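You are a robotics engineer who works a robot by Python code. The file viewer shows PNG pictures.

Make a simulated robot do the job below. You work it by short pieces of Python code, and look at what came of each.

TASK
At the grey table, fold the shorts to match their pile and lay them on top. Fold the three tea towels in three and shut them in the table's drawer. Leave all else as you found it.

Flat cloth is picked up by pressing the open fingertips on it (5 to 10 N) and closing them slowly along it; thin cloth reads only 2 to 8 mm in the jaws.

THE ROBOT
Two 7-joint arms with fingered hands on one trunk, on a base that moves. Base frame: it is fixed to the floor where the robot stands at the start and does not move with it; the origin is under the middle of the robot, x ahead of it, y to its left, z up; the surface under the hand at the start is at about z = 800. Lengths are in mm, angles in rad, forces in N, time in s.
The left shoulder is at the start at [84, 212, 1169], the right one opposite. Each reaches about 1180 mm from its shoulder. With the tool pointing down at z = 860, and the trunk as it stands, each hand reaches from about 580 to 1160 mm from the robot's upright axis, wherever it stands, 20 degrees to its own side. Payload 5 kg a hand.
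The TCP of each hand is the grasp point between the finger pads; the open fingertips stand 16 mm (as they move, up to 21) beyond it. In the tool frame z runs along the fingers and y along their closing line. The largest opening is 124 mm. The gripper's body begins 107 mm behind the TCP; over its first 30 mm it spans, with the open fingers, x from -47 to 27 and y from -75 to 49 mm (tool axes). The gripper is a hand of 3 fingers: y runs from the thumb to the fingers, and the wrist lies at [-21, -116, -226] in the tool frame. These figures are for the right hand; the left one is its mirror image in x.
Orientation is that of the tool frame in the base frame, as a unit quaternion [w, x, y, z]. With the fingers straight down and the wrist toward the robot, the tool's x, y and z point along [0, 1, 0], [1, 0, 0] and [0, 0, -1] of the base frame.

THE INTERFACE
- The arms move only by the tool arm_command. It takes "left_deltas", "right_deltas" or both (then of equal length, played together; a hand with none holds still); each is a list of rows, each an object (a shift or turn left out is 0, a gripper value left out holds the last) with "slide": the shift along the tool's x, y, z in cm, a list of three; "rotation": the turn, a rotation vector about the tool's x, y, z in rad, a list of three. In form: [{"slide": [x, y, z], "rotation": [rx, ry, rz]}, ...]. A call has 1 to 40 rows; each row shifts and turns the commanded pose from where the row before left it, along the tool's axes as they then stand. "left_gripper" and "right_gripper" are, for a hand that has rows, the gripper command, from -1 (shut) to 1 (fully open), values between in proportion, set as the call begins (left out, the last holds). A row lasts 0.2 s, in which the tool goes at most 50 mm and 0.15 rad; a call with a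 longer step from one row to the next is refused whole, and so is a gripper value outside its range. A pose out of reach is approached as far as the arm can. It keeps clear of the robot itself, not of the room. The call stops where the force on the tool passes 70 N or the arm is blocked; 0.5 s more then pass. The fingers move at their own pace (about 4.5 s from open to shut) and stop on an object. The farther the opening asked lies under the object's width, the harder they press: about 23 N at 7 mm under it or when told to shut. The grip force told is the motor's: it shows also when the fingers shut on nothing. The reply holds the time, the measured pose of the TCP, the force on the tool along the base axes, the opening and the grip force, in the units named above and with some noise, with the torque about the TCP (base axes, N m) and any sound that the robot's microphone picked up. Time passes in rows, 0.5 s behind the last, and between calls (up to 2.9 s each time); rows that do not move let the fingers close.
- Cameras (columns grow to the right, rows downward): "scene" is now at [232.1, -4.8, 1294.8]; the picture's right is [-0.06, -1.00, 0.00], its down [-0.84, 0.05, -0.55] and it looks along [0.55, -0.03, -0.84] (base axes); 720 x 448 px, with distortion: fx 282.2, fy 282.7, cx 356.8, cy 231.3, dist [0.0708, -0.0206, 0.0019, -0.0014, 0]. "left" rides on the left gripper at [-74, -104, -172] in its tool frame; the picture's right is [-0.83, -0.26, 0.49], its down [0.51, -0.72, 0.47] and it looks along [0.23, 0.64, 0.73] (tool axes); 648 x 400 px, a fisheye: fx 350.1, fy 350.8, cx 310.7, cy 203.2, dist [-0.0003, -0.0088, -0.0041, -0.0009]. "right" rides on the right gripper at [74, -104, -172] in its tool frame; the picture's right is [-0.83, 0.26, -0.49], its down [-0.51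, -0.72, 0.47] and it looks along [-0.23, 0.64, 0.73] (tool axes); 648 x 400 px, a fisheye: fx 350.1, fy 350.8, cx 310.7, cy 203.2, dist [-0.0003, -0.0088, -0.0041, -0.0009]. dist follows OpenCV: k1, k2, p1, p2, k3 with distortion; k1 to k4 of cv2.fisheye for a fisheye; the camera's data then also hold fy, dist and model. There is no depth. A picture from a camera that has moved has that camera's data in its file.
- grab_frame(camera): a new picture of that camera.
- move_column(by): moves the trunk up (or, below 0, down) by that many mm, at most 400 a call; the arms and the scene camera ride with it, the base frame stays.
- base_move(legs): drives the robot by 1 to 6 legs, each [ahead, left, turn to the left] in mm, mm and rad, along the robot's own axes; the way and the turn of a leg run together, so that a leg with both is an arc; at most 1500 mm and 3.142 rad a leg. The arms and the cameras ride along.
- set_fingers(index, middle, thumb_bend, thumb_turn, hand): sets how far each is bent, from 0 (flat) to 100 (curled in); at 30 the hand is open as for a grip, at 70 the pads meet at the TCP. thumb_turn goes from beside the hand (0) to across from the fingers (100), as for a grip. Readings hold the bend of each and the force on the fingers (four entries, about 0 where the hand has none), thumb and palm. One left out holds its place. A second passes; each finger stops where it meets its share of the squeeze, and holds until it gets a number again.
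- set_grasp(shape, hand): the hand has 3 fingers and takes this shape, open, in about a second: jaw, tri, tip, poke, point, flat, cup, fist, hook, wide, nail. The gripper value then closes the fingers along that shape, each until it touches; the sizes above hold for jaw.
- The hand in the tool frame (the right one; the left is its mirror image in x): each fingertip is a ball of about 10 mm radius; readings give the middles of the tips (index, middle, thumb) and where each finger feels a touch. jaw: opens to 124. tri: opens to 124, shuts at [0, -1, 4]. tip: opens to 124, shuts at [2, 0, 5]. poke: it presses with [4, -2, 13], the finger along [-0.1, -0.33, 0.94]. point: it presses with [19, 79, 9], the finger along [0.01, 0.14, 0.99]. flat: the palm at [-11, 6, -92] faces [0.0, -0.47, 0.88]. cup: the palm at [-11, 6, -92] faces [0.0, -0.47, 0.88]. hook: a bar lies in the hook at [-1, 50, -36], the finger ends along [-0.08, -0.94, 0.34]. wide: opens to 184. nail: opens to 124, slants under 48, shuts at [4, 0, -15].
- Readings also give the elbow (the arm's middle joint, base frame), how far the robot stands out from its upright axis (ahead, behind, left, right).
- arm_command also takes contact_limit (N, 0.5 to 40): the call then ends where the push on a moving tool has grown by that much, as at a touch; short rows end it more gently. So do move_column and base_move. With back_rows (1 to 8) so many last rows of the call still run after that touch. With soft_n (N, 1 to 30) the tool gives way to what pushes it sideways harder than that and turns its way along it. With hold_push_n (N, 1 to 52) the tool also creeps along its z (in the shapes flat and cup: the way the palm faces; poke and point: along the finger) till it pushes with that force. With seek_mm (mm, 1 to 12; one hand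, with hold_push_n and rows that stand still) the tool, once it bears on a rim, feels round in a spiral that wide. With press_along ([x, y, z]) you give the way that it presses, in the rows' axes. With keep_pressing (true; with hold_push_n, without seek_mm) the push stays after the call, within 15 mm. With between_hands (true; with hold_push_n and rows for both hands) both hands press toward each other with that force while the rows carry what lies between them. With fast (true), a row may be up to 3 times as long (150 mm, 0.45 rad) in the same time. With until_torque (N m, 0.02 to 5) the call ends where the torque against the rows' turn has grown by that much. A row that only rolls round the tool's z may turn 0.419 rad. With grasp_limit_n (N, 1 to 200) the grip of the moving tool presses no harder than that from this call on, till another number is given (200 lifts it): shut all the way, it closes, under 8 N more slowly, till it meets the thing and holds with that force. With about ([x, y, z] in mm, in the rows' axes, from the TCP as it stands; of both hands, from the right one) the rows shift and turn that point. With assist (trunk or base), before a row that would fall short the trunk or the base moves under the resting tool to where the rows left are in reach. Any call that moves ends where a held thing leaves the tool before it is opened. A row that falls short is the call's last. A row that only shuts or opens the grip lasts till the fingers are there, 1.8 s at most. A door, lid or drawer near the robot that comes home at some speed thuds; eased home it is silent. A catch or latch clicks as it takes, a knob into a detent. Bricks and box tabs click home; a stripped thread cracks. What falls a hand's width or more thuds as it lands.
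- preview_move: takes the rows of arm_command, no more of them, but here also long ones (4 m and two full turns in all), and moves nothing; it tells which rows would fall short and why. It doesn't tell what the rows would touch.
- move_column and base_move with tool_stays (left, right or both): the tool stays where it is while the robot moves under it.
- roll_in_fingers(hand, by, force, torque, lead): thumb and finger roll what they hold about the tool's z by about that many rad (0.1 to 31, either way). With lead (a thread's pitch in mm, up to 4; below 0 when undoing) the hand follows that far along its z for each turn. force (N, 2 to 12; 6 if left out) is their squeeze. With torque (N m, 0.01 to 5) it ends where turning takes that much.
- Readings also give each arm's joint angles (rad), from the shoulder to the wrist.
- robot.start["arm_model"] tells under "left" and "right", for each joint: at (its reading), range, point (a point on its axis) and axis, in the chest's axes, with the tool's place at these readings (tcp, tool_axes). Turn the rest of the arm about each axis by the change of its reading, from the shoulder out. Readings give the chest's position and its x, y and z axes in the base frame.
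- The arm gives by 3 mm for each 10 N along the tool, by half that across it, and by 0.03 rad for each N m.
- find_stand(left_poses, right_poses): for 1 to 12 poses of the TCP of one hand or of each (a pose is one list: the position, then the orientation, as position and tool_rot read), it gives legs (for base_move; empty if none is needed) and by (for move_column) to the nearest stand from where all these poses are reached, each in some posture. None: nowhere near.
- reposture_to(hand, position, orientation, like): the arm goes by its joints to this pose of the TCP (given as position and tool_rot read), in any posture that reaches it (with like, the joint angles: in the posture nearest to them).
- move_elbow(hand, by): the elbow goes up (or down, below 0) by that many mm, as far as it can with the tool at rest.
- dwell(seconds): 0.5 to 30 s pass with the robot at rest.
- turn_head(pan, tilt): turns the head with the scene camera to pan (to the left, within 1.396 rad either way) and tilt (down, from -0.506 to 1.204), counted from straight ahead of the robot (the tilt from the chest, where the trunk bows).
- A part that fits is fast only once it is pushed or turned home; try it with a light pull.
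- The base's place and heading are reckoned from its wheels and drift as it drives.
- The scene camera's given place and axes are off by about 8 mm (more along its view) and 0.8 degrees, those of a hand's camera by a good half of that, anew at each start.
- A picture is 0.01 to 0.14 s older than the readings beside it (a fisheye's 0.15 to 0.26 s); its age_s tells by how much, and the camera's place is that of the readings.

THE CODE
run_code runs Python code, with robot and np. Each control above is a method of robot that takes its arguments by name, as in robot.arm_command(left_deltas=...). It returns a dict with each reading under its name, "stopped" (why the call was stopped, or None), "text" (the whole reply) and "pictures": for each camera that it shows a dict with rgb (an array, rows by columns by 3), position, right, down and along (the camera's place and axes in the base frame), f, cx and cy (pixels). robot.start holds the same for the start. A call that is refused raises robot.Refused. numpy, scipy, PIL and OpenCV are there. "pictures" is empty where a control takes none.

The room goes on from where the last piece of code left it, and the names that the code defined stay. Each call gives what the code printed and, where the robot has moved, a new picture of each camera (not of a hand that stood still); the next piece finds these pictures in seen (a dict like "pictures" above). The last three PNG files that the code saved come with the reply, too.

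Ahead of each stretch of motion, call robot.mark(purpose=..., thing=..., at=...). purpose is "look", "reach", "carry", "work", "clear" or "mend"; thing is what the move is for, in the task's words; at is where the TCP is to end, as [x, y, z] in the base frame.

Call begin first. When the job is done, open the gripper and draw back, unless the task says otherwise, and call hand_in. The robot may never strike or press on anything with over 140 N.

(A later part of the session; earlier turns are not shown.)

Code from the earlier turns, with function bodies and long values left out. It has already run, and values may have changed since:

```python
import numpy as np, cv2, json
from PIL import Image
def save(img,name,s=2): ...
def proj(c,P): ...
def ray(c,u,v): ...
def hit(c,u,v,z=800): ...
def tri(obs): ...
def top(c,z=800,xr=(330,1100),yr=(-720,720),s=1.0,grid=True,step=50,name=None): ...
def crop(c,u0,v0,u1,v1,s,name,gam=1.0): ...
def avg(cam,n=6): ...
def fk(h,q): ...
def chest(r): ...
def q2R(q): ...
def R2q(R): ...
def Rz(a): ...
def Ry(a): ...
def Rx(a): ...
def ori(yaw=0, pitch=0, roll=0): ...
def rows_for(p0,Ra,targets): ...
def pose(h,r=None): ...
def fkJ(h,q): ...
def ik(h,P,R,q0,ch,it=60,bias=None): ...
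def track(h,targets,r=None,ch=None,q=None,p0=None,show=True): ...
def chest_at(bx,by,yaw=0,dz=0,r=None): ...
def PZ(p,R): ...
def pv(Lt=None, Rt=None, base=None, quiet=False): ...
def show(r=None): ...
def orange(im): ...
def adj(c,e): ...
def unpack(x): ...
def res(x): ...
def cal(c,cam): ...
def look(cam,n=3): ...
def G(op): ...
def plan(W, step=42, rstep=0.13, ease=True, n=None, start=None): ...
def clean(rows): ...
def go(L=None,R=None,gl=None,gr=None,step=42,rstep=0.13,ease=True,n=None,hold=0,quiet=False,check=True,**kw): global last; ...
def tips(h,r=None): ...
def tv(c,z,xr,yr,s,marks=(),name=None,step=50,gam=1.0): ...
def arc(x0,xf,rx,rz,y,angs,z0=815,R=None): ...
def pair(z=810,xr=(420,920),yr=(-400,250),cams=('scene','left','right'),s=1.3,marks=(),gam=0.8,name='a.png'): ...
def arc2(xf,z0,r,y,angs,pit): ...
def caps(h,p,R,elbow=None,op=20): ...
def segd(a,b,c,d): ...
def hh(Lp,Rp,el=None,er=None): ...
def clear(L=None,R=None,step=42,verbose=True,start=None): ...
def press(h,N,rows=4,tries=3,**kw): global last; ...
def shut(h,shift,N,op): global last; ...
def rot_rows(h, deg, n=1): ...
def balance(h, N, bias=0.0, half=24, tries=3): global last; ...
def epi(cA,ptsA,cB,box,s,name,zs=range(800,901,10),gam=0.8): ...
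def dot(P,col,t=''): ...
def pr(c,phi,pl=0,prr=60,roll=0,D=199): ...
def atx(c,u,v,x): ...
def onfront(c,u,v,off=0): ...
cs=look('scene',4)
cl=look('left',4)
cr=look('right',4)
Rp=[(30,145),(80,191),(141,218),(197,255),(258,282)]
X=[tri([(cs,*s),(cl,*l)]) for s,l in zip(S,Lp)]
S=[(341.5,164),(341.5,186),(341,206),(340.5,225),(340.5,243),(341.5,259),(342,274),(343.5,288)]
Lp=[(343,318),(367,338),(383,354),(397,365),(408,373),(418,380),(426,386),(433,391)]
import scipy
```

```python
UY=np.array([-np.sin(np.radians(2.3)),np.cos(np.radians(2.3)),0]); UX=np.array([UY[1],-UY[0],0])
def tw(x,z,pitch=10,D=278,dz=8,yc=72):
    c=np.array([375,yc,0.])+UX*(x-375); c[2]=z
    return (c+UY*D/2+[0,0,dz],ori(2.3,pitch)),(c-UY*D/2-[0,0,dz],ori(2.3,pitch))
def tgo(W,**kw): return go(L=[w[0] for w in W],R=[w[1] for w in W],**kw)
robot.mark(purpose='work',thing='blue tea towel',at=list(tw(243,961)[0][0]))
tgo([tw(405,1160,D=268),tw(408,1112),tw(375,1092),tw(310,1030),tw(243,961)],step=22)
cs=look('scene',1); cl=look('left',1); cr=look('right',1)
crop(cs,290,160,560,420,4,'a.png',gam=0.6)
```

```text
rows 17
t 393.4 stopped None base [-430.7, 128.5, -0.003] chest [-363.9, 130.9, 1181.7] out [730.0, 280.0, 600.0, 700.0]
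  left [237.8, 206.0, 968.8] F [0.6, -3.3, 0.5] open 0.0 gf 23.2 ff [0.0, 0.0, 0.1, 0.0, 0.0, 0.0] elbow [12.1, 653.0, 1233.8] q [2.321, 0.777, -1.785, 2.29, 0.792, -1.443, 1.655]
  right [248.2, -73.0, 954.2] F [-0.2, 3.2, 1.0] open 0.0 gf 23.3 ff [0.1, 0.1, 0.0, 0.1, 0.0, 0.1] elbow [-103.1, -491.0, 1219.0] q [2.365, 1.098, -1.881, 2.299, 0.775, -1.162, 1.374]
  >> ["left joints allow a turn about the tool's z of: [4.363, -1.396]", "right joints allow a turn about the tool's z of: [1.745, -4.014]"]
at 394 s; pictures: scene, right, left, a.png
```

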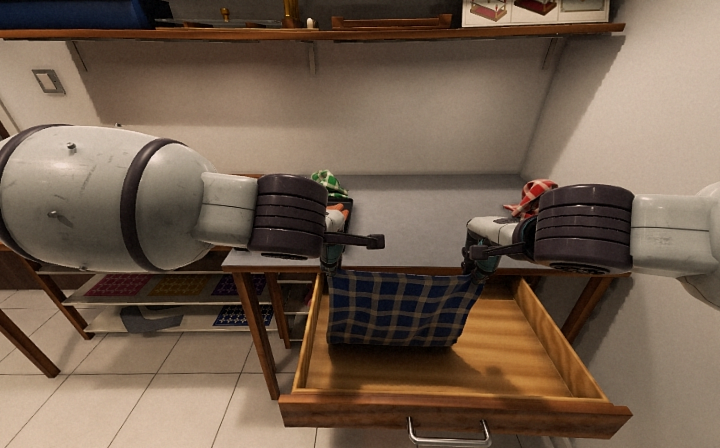

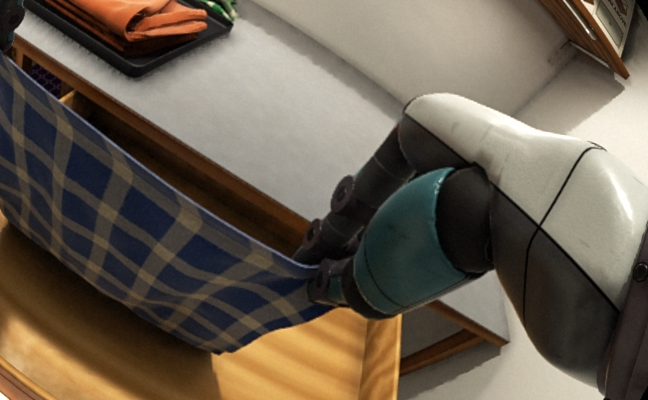

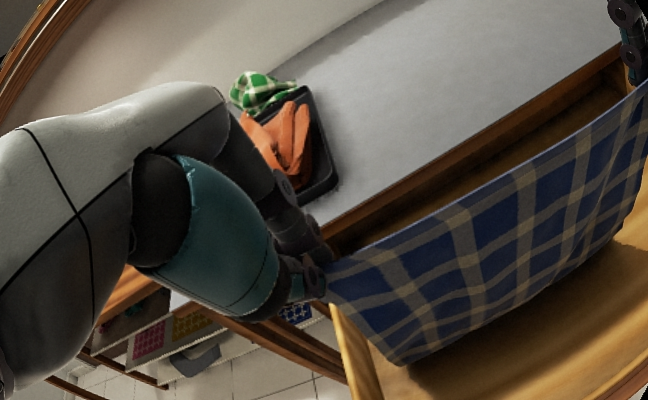

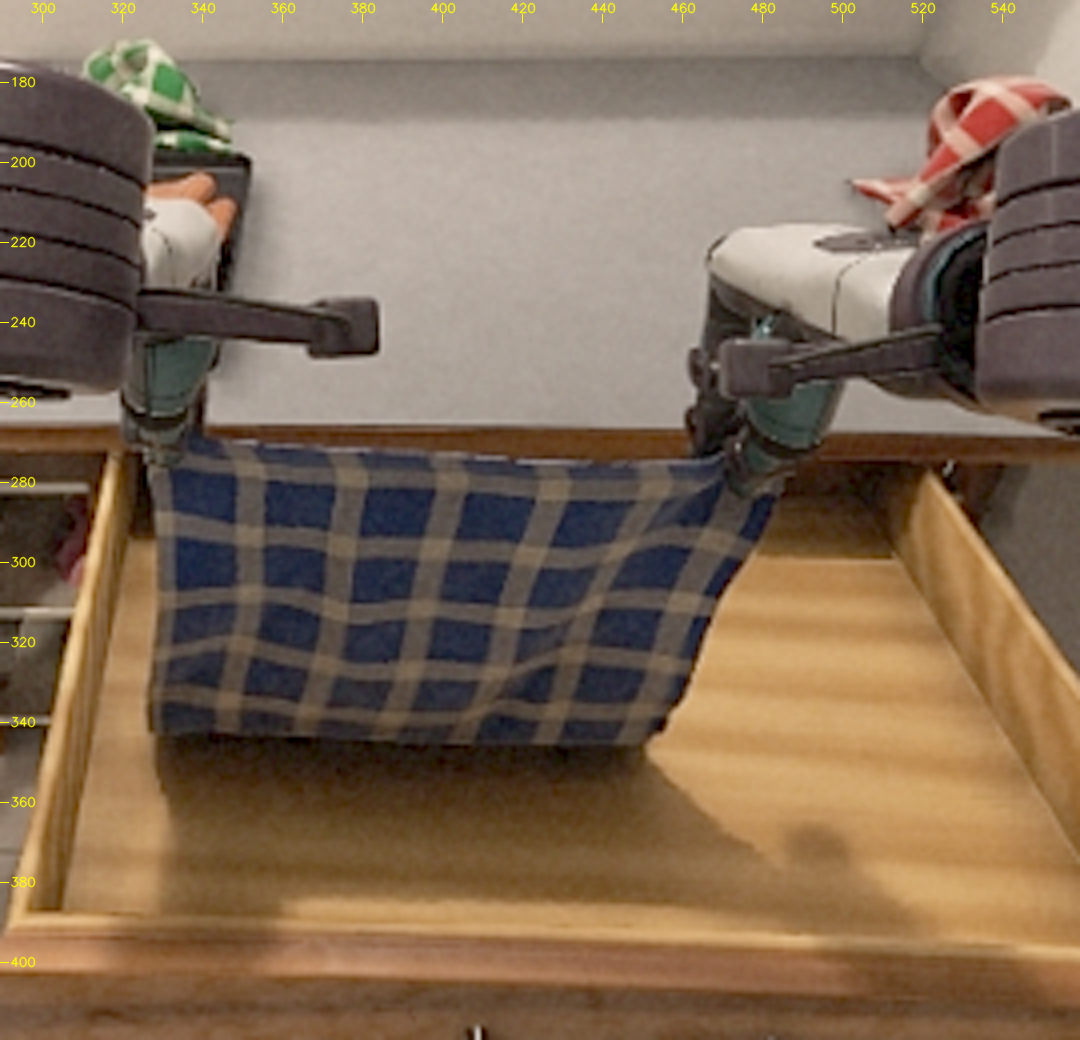

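```python
cs=look('scene',4); cl=look('left',4); cr=look('right',4)
crop(cs,320,260,500,360,7,'a.png',gam=0.5)
crop(cl,310,70,648,380,3,'b.png',gam=0.5)
crop(cr,0,40,340,370,3,'c.png',gam=0.5)
```

```text
at 394 s; pictures: a.png, b.png, c.png
```

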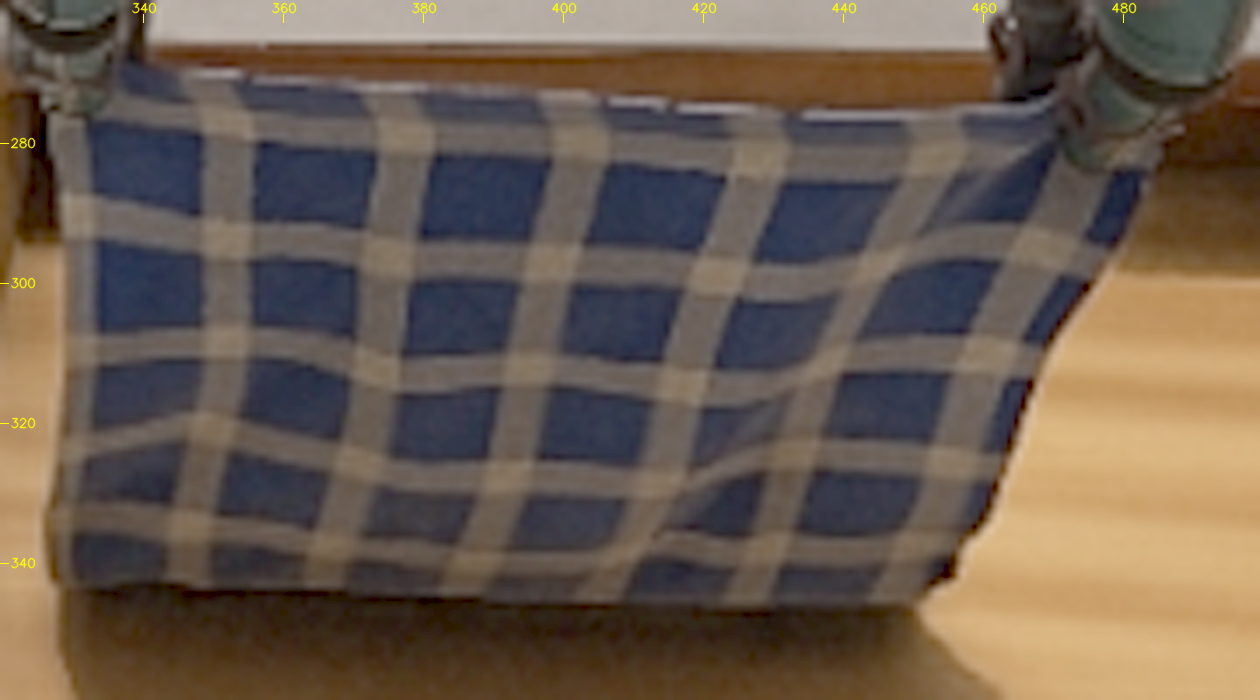

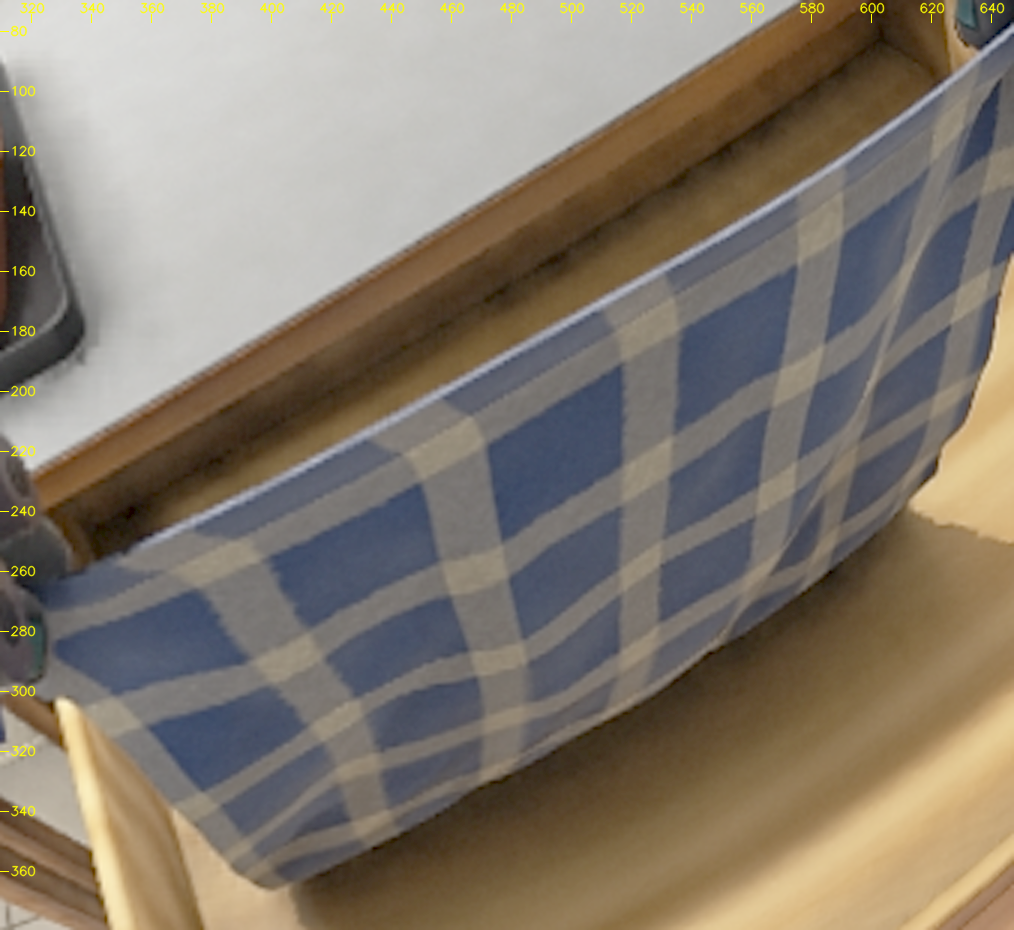

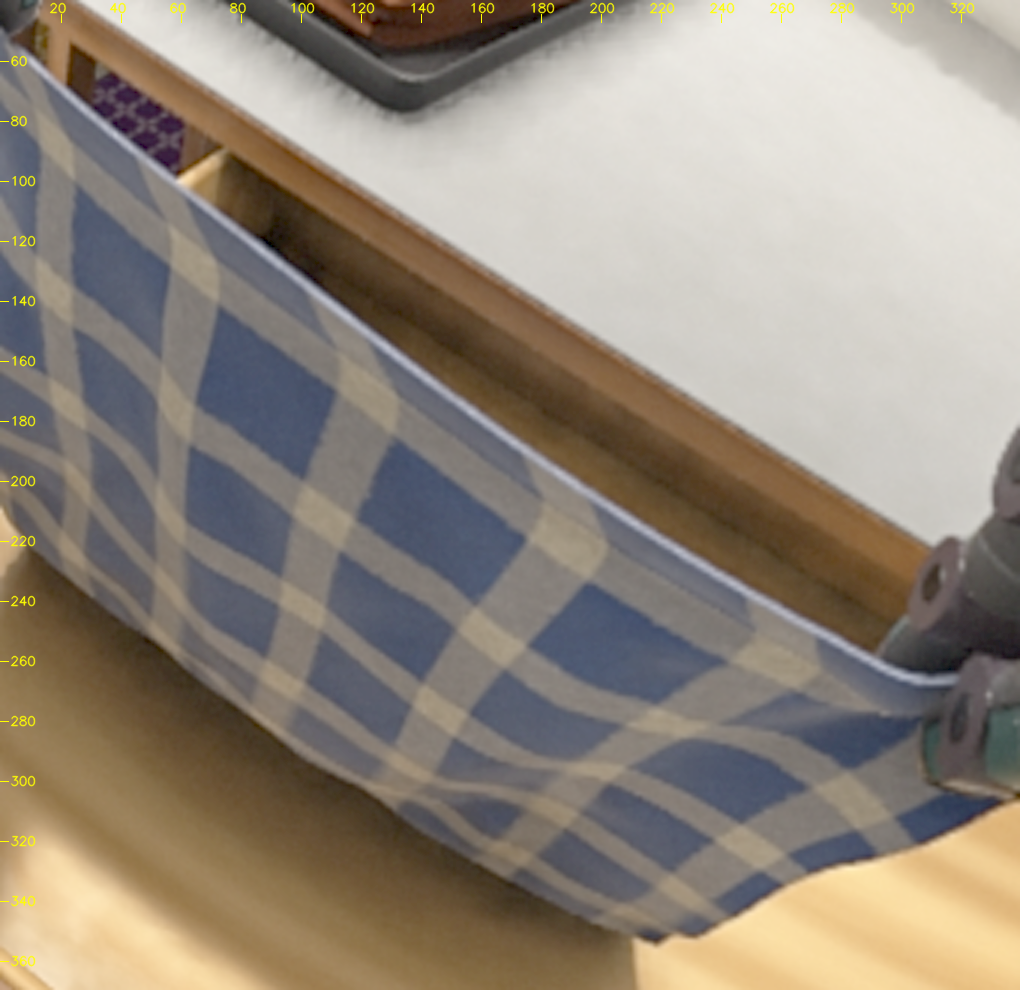

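```python
for name,S,Lp,Rp in [('mid',[(402,280),(398,297),(395,312),(392,328),(386.5,340)],[(525,180),(525,222),(523,260),(521,289),(518,302)],[(120,170),(107,213),(100,245),(93,268),(88,279)]),
  ('c2',[(352,277),(352,294),(351.5,308),(349,321),(346.5,335)],[(385,259),(405,290),(423,309),(429,326),(435,345)],[(17,90),(18,135),(22,172),(25,196),(23,220)])]:
    for s,l,r in zip(S,Lp,Rp): print(name,*tri([(cs,*s),(cl,*l),(cr,*r)]))
for s,r in zip([(469,295),(461,310),(456,326),(452,338)],[(283,305),(250,323),(225,338),(212,347)]): print('c7',*tri([(cs,*s),(cr,*r)]))
print('shadow/floor',hit(cs,390,345,683))
```

```text
mid [245.7  64.8 939.2] [0.8, 0.5, 0.5]
mid [247.4  68.5 889.7] [1.6, 2.2, 1.9]
mid [248.8  72.5 838.5] [2.5, 0.9, 2.4]
mid [248.1  77.5 786.7] [1.8, 2.1, 1.3]
mid [252.7  84.7 740.9] [2.8, 2.9, 0.2]
c2 [242.6 166.3 944.6] [1.1, 0.7, 0.4]
c2 [244.5 168.4 897.3] [0.9, 1.2, 1.3]
c2 [247.6 169.  850.8] [0.7, 1.3, 1.2]
c2 [253.2 176.2 802.3] [0.9, 2.3, 2.8]
c2 [250.2 183.2 755.9] [0.6, 2.8, 3.3]
c7 [253.  -76.6 898.2] [0.7, 0.7]
c7 [250.8 -68.7 854.7] [1.7, 1.7]
c7 [251.7 -66.1 802.2] [0.6, 0.6]
c7 [257.9 -67.  752. ] [0.8, 0.8]
shadow/floor [280.1  74.8 683. ]
at 394 s; pictures: none, as the robot has not moved
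```

```python
import time
def rodsim(paths,Lb,L=440,grip=14,N=37,floor=683,mu=0.6,muc=0.5,speed=160,dt=2e-4,snaps=None,release=True,th=3.0):
    # paths: (B,K,3) x,z,pitch of TCP ; returns snapshots at each waypoint and after release
    paths=np.array(paths,float); Bn,K,_=paths.shape; Lb=np.array(Lb,float)*np.ones(Bn)
    Lf=L-grip; ds=Lf/(N-2); g=9810.; EA=(3500*ds/2)**2; Bk=(Lb**3*g)[:,None]
    X=np.zeros((Bn,N,2)); X[:,:,0]=paths[:,0,0:1]; X[:,:,1]=paths[:,0,1:2]-(np.arange(N)-1)*ds; V=np.zeros_like(X)
    seg=np.maximum(np.linalg.norm(np.diff(paths[:,:,:2],axis=1),axis=2).max(0)/speed,0.15); T=np.r_[0,np.cumsum(seg)]
    out=[X.copy()]; kc=2500.**2; bi=np.arange(Bn)[:,None]; far=np.abs(np.arange(N)[:,None]-np.arange(N-1)[None]-0.5)<2.6
    nst=int((T[-1]+0.4+(1.2 if release else 0))/dt); nxt=1
    for it in range(nst):
        t=it*dt; held=t<T[-1]+0.4
        if nxt<K and t>=T[nxt]: out.append(X.copy()); nxt+=1
        E=np.diff(X,axis=1); l=np.linalg.norm(E,axis=2); Tn=E/l[...,None]; Nn=np.stack([-Tn[...,1],Tn[...,0]],-1)
        A=np.zeros_like(X); A[...,1]-=g
        dv=(np.diff(V,axis=1)*Tn).sum(-1); f=(EA*(l/ds-1)/ds+300*dv)[...,None]*Tn
        ang=np.arctan2(Tn[:,:-1,0]*Tn[:,1:,1]-Tn[:,:-1,1]*Tn[:,1:,0],(Tn[:,:-1]*Tn[:,1:]).sum(-1)); M=np.zeros((Bn,N)); M[:,1:-1]=Bk*ang/ds
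        f+=((M[:,:-1]-M[:,1:])/l/ds)[...,None]*Nn
        A[:,:-1]+=f; A[:,1:]-=f
        pen=np.maximum(floor+th/2-X[...,1],0); Nf=np.maximum(kc*pen-800*V[...,1]*(pen>0),0); A[...,1]+=Nf; A[...,0]-=mu*Nf*V[...,0]/np.sqrt(V[...,0]**2+36)
        if it%15==0:
            D=X[:,:,None]-X[:,None,:-1]; tt=np.clip((D*E[:,None]).sum(-1)/l[:,None]**2,0,1); dd=np.linalg.norm(D-tt[...,None]*E[:,None],axis=-1); dd[:,far]=1e9; J=dd.argmin(2); anyc=dd.min()<12
        if anyc:
            e=E[bi,J]; d=X-X[bi,J]; tt=np.clip((d*e).sum(-1)/(e*e).sum(-1),0,1)[...,None]; r=d-tt*e; dn=np.linalg.norm(r,axis=-1)+1e-9; n=r/dn[...,None]
            vr=V-(V[bi,J]*(1-tt)+V[bi,J+1]*tt); vn=(vr*n).sum(-1); pen=np.maximum(th-dn,0); Nc=np.maximum(0.3*kc*pen-300*vn*(pen>0),0); vt=vr-vn[...,None]*n
            fc=Nc[...,None]*(n-muc*vt/np.sqrt((vt**2).sum(-1,keepdims=True)+64)); A+=fc
            np.add.at(A,(bi,J),-fc*(1-tt)); np.add.at(A,(bi,J+1),-fc*tt)
        V+=dt*(A-9*V); X+=dt*V
        if held:
            k=min(np.searchsorted(T,t,'right')-1,K-2); w=min((t-T[k])/seg[k],1); h=paths[:,k]*(1-w)+paths[:,k+1]*w
            zt=np.stack([np.sin(np.radians(h[:,2])),-np.cos(np.radians(h[:,2]))],-1)
            X[:,1]=h[:,:2]; X[:,0]=h[:,:2]-zt*ds; V[:,:2]=0
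    while len(out)<K: out.append(X.copy())
    out.append(X.copy()); return np.array(out),ds
def drawrods(O,ds,name,which=None,labels=None,s=1.5,xr=(150,500),zr=(675,1000)):
    ims=[]
    for b in range(O.shape[1]):
        im=np.full((int((zr[1]-zr[0])*s),int((xr[1]-xr[0])*s),3),255,np.uint8); q=lambda P:np.c_[(P[:,0]-xr[0])*s,(zr[1]-P[:,1])*s].astype(np.int32)
        for x in range(xr[0],xr[1],50): cv2.line(im,(int((x-xr[0])*s),0),(int((x-xr[0])*s),im.shape[0]),(225,225,225)); cv2.putText(im,str(x),(int((x-xr[0])*s),12),0,0.35,(0,0,0))
        for z in range(700,zr[1],50): cv2.line(im,(0,int((zr[1]-z)*s)),(im.shape[1],int((zr[1]-z)*s)),(225,225,225)); cv2.putText(im,str(z),(0,int((zr[1]-z)*s)),0,0.35,(0,0,0))
        for k in (which or range(len(O))):
            lastk=(k==len(O)-1); cv2.polylines(im,[q(O[k,b])],False,(220,0,0) if lastk else (0,90+k*12,200),2 if lastk else 1,cv2.LINE_AA)
            for u in (1/3,2/3):
                i=(O.shape[2]-1)*u; P=O[k,b,int(i)]*(1-i%1)+O[k,b,min(int(i)+1,O.shape[2]-1)]*(i%1); cv2.circle(im,tuple(int(v) for v in q(P[None])[0]),3,(0,150,0),-1)
        if labels: cv2.putText(im,str(labels[b]),(40,35),0,0.5,(0,0,0))
        ims.append(im)
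    while len(ims)%3: ims.append(ims[0]*0)
    Image.fromarray(np.vstack([np.hstack(ims[i:i+3]) for i in range(0,len(ims),3)])).save(name)
base=[(408,1114,10),(375,1092,10),(310,1030,10),(243,961,10)]
p2=base+[(285,935,10),(335,885,10),(395,828,10),(355,800,15),(305,755,20),(258,708,30)]
t0=time.time(); Lbs=[18,24,28,32,36,42]
O,ds=rodsim([p2]*6,Lbs); print(time.time()-t0)
drawrods(O,ds,'a.png',which=[3,4,5,6,7,8,9,10],labels=Lbs)
cam=cs['position']
for b in range(6):
    P=O[3,b]; P=P[P[:,1]<900]; print(Lbs[b],'silhouette',(cam[0]+(P[:,0]-cam[0])*(683-cam[2])/(P[:,1]-cam[2])).min())
```

```text
10.759336233139038
18 silhouette 315.9053478342297
24 silhouette 321.69164970925374
28 silhouette 264.04395454226255
32 silhouette 264.10054028645493
36 silhouette 264.31137880514086
42 silhouette 399.09276552983385
at 394 s; pictures: a.png
```

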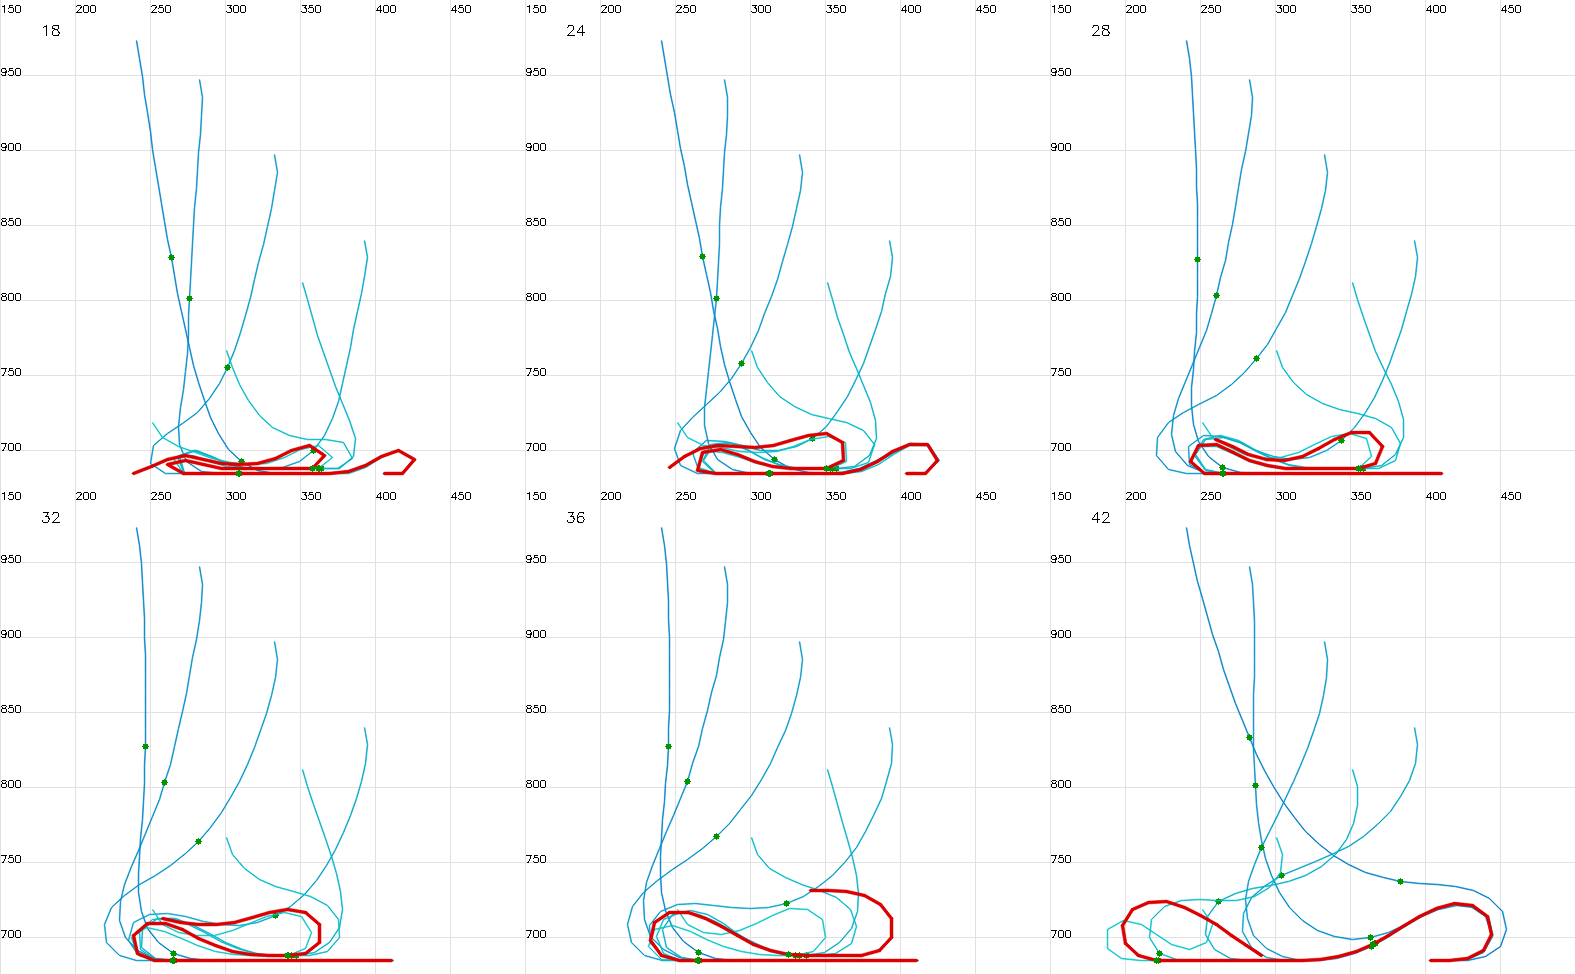

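```python
def apex(P,L=440):
    s=np.linspace(0,L,len(P)); x=P[:,0]; h=len(P)//2
    def ext(i):
        i=min(max(i,1),len(P)-2); a,b,c=x[i-1:i+2]; d=(a-c)/(2*(a-2*b+c)+1e-9); return s[i]+d*(s[1]-s[0]),b
    return ext(int(np.argmax(x[:h+3]))),ext(h-3+int(np.argmin(x[h-3:])))
base=[(400,1114,0),(385,1108,0),(365,1088,10),(310,1030,10),(243,961,10)]
var=[]
for (xm,zm) in [(425,835),(445,835),(440,850)]:
  for mid in [((300,945),(365,900)),((320,950),(385,905))]:
    var.append(base+[(*mid[0],10),(*mid[1],5),(xm,zm,0),(xm-25,zm-30,5),(345,765,15),(290,730,25),(265,715,30)])
for Lb in (28,33):
    O,ds=rodsim(var,Lb)
    for b in range(len(var)):
        (u1,x1),(u2,x2)=apex(O[-1,b]); print(Lb,var[b][5:8],'folds u %.0f %.0f'%(u1,u2),'x: top edge %.0f far apex %.0f near apex %.0f hem %.0f'%(O[-1,b,0,0],x1,x2,O[-1,b,-1,0]),'h %.0f'%(O[-1,b,:,1].max()-683))
    drawrods(O,ds,'a.png' if Lb==28 else 'b.png',which=[4,5,6,7,8,9,10,11,12])
```

```text
28 [(300, 945, 10), (365, 900, 5), (425, 835, 0)] folds u 128 249 x: top edge 254 far apex 371 near apex 267 hem 451 h 32
28 [(320, 950, 10), (385, 905, 5), (425, 835, 0)] folds u 132 252 x: top edge 251 far apex 372 near apex 268 hem 449 h 33
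28 [(300, 945, 10), (365, 900, 5), (445, 835, 0)] folds u 139 256 x: top edge 249 far apex 372 near apex 271 hem 451 h 33
28 [(320, 950, 10), (385, 905, 5), (445, 835, 0)] folds u 142 260 x: top edge 254 far apex 379 near apex 276 hem 450 h 33
28 [(300, 945, 10), (365, 900, 5), (440, 850, 0)] folds u 140 256 x: top edge 248 far apex 371 near apex 272 hem 451 h 33
28 [(320, 950, 10), (385, 905, 5), (440, 850, 0)] folds u 142 259 x: top edge 254 far apex 379 near apex 276 hem 450 h 33
33 [(300, 945, 10), (365, 900, 5), (425, 835, 0)] folds u 137 286 x: top edge 257 far apex 385 near apex 256 hem 402 h 36
33 [(320, 950, 10), (385, 905, 5), (425, 835, 0)] folds u 142 289 x: top edge 254 far apex 385 near apex 258 hem 402 h 37
33 [(300, 945, 10), (365, 900, 5), (445, 835, 0)] folds u 147 294 x: top edge 255 far apex 391 near apex 262 hem 402 h 37
33 [(320, 950, 10), (385, 905, 5), (445, 835, 0)] folds u 151 296 x: top edge 251 far apex 391 near apex 265 hem 402 h 37
33 [(300, 945, 10), (365, 900, 5), (440, 850, 0)] folds u 150 295 x: top edge 252 far apex 391 near apex 265 hem 402 h 37
33 [(320, 950, 10), (385, 905, 5), (440, 850, 0)] folds u 153 299 x: top edge 252 far apex 394 near apex 269 hem 402 h 37
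at 394 s; pictures: a.png, b.png
```

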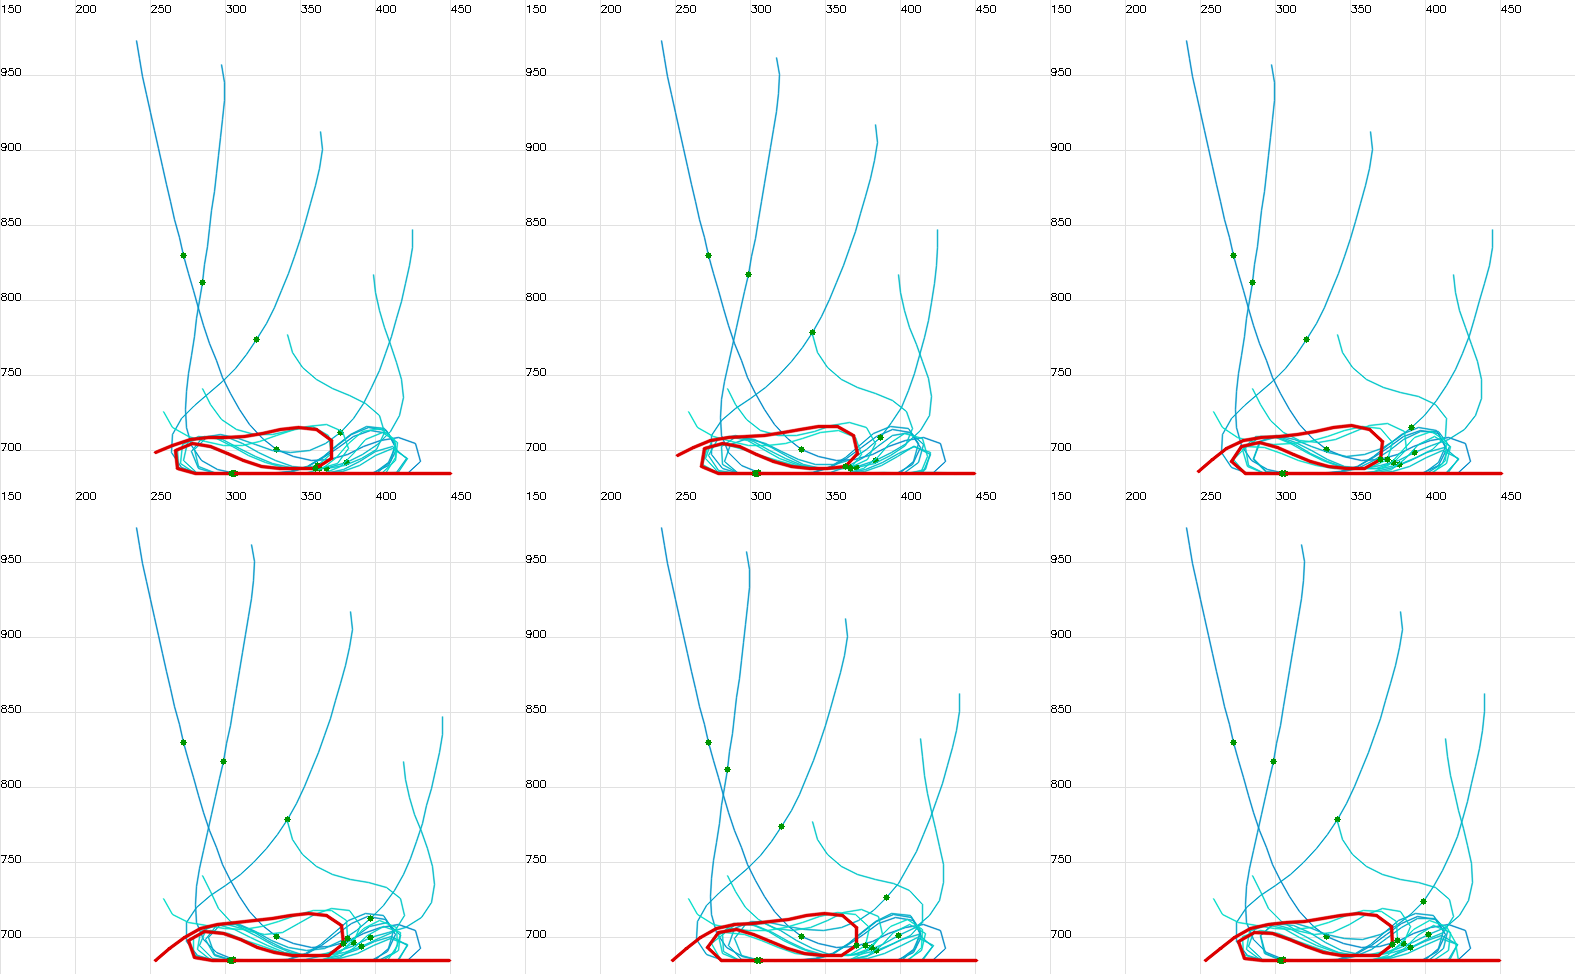

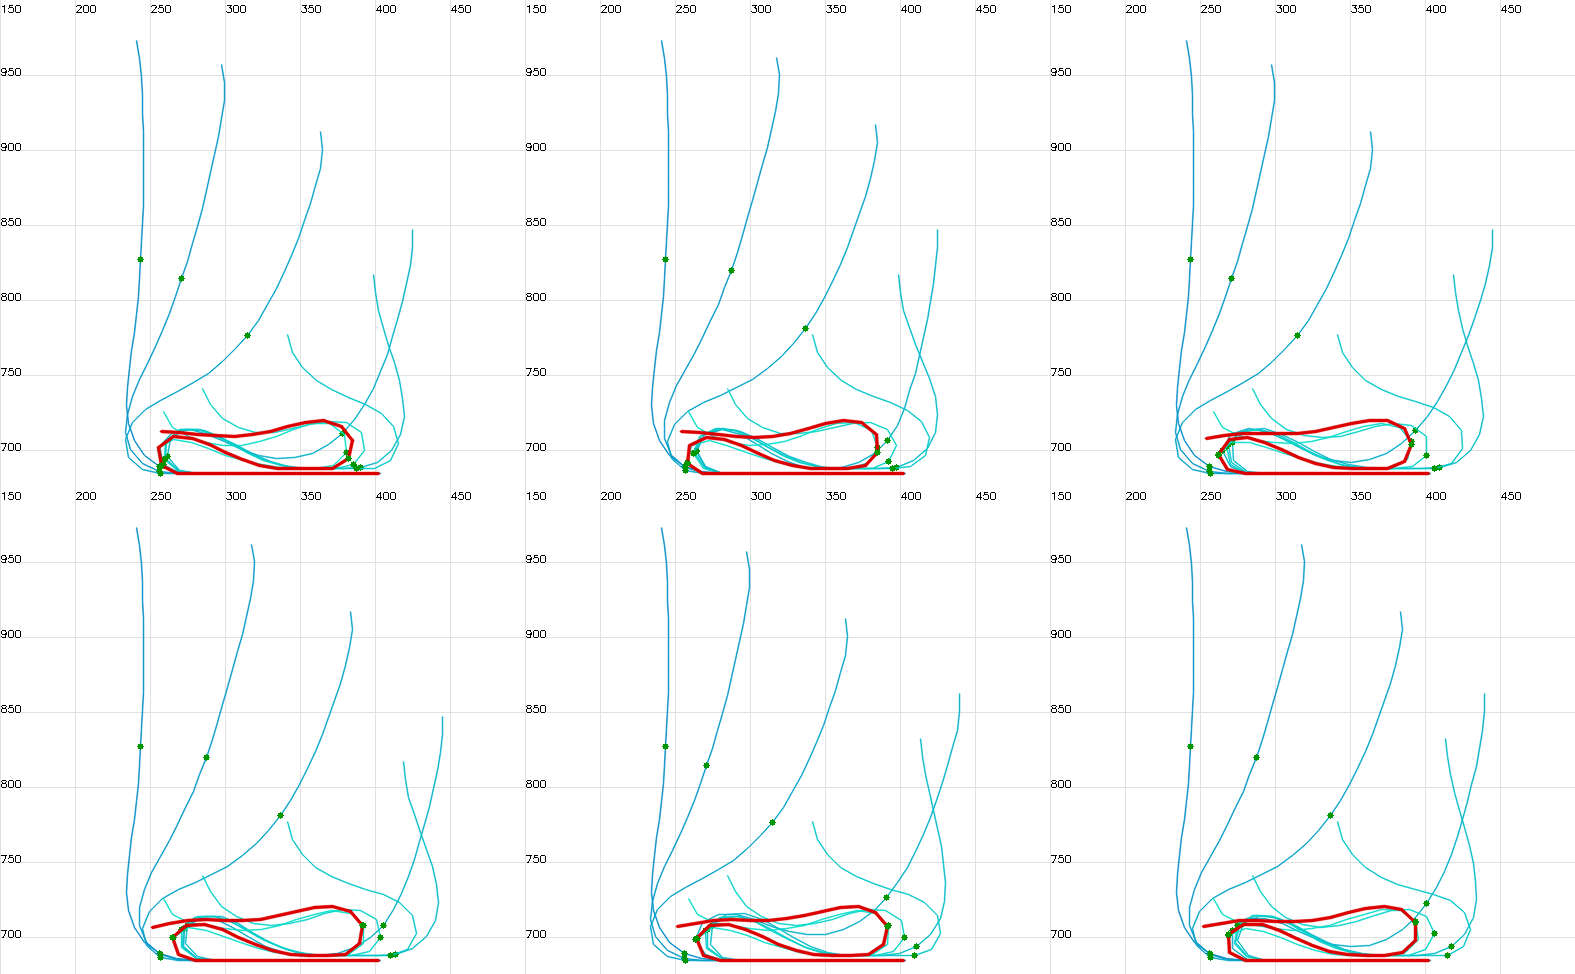

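```python
robot.mark(purpose='work',thing='blue tea towel',at=list(tw(425,865)[0][0]))
tgo([tw(320,950,8,D=276),tw(385,905,4,D=276),tw(425,865,0,D=276)],step=22)
cs=look('scene',2); cl=look('left',2); cr=look('right',2)
crop(cs,300,240,520,380,6,'a.png',gam=0.5)
```

```text
rows 12
t 397.4 stopped None base [-430.8, 128.5, -0.003] chest [-364.2, 130.7, 1180.3] out [920.0, 280.0, 540.0, 620.0]
  left [418.8, 212.8, 871.7] F [-0.2, -1.0, 0.0] open 0.0 gf 23.3 ff [0.1, 0.0, 0.0, 0.0, 0.0, 0.0] elbow [64.1, 590.0, 1189.1] q [2.196, 0.613, -1.817, 1.693, 0.963, -1.133, 1.321]
  right [429.4, -63.5, 855.8] F [-0.2, 1.5, 0.1] open 0.0 gf 23.1 ff [0.0, 0.0, 0.1, 0.0, 0.1, 0.0] elbow [15.2, -394.0, 1199.0] q [2.243, 0.782, -1.92, 1.679, 1.035, -0.92, 1.11]
  >> ["left joints allow a turn about the tool's z of: [3.491, -2.269]", "right joints allow a turn about the tool's z of: [2.443, -3.316]"]
at 397 s; pictures: scene, right, left, a.png
```

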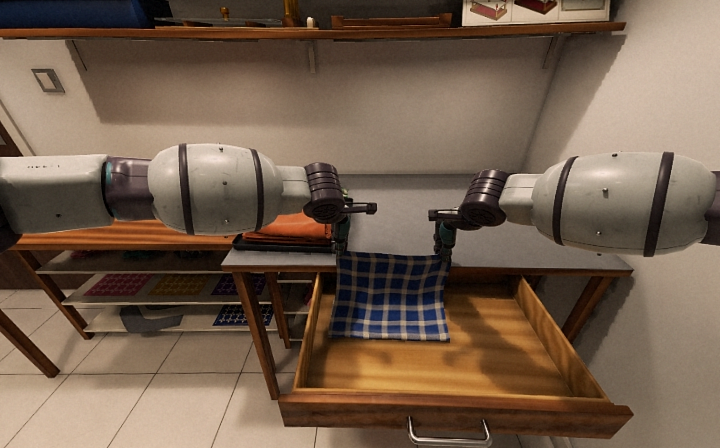

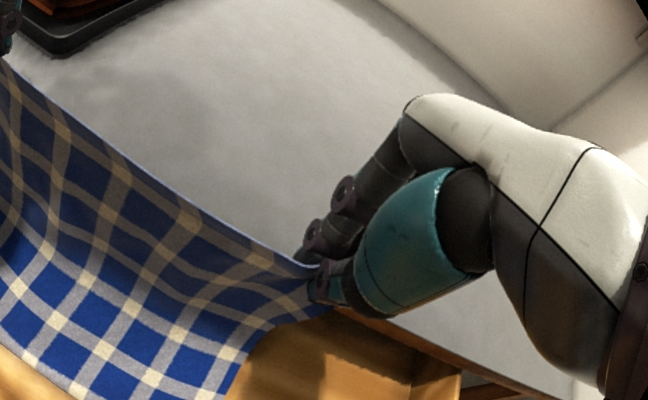

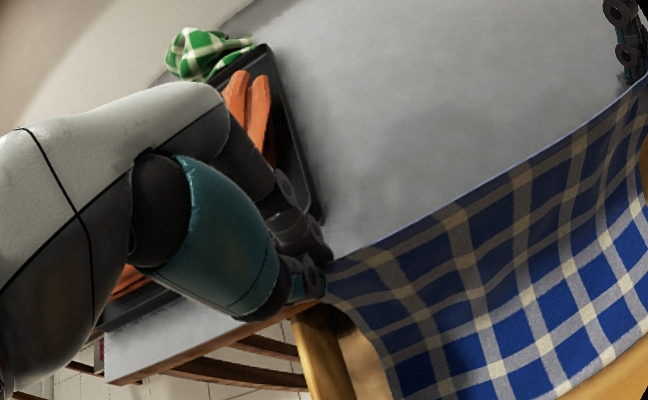

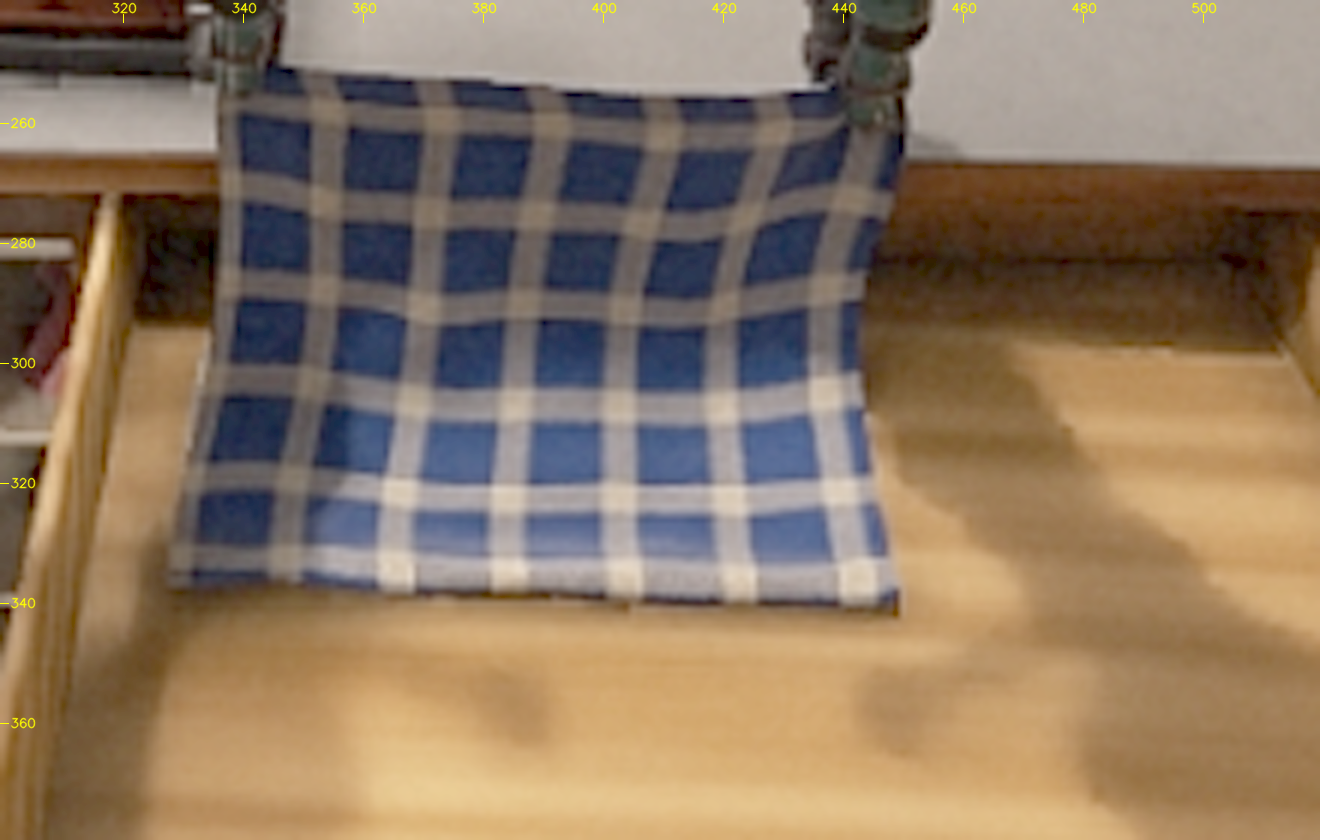

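```python
crop(cl,340,130,648,400,4,'a.png',gam=0.5)
crop(cr,0,130,320,400,4,'b.png',gam=0.5)
```

```text
at 397 s; pictures: a.png, b.png
```

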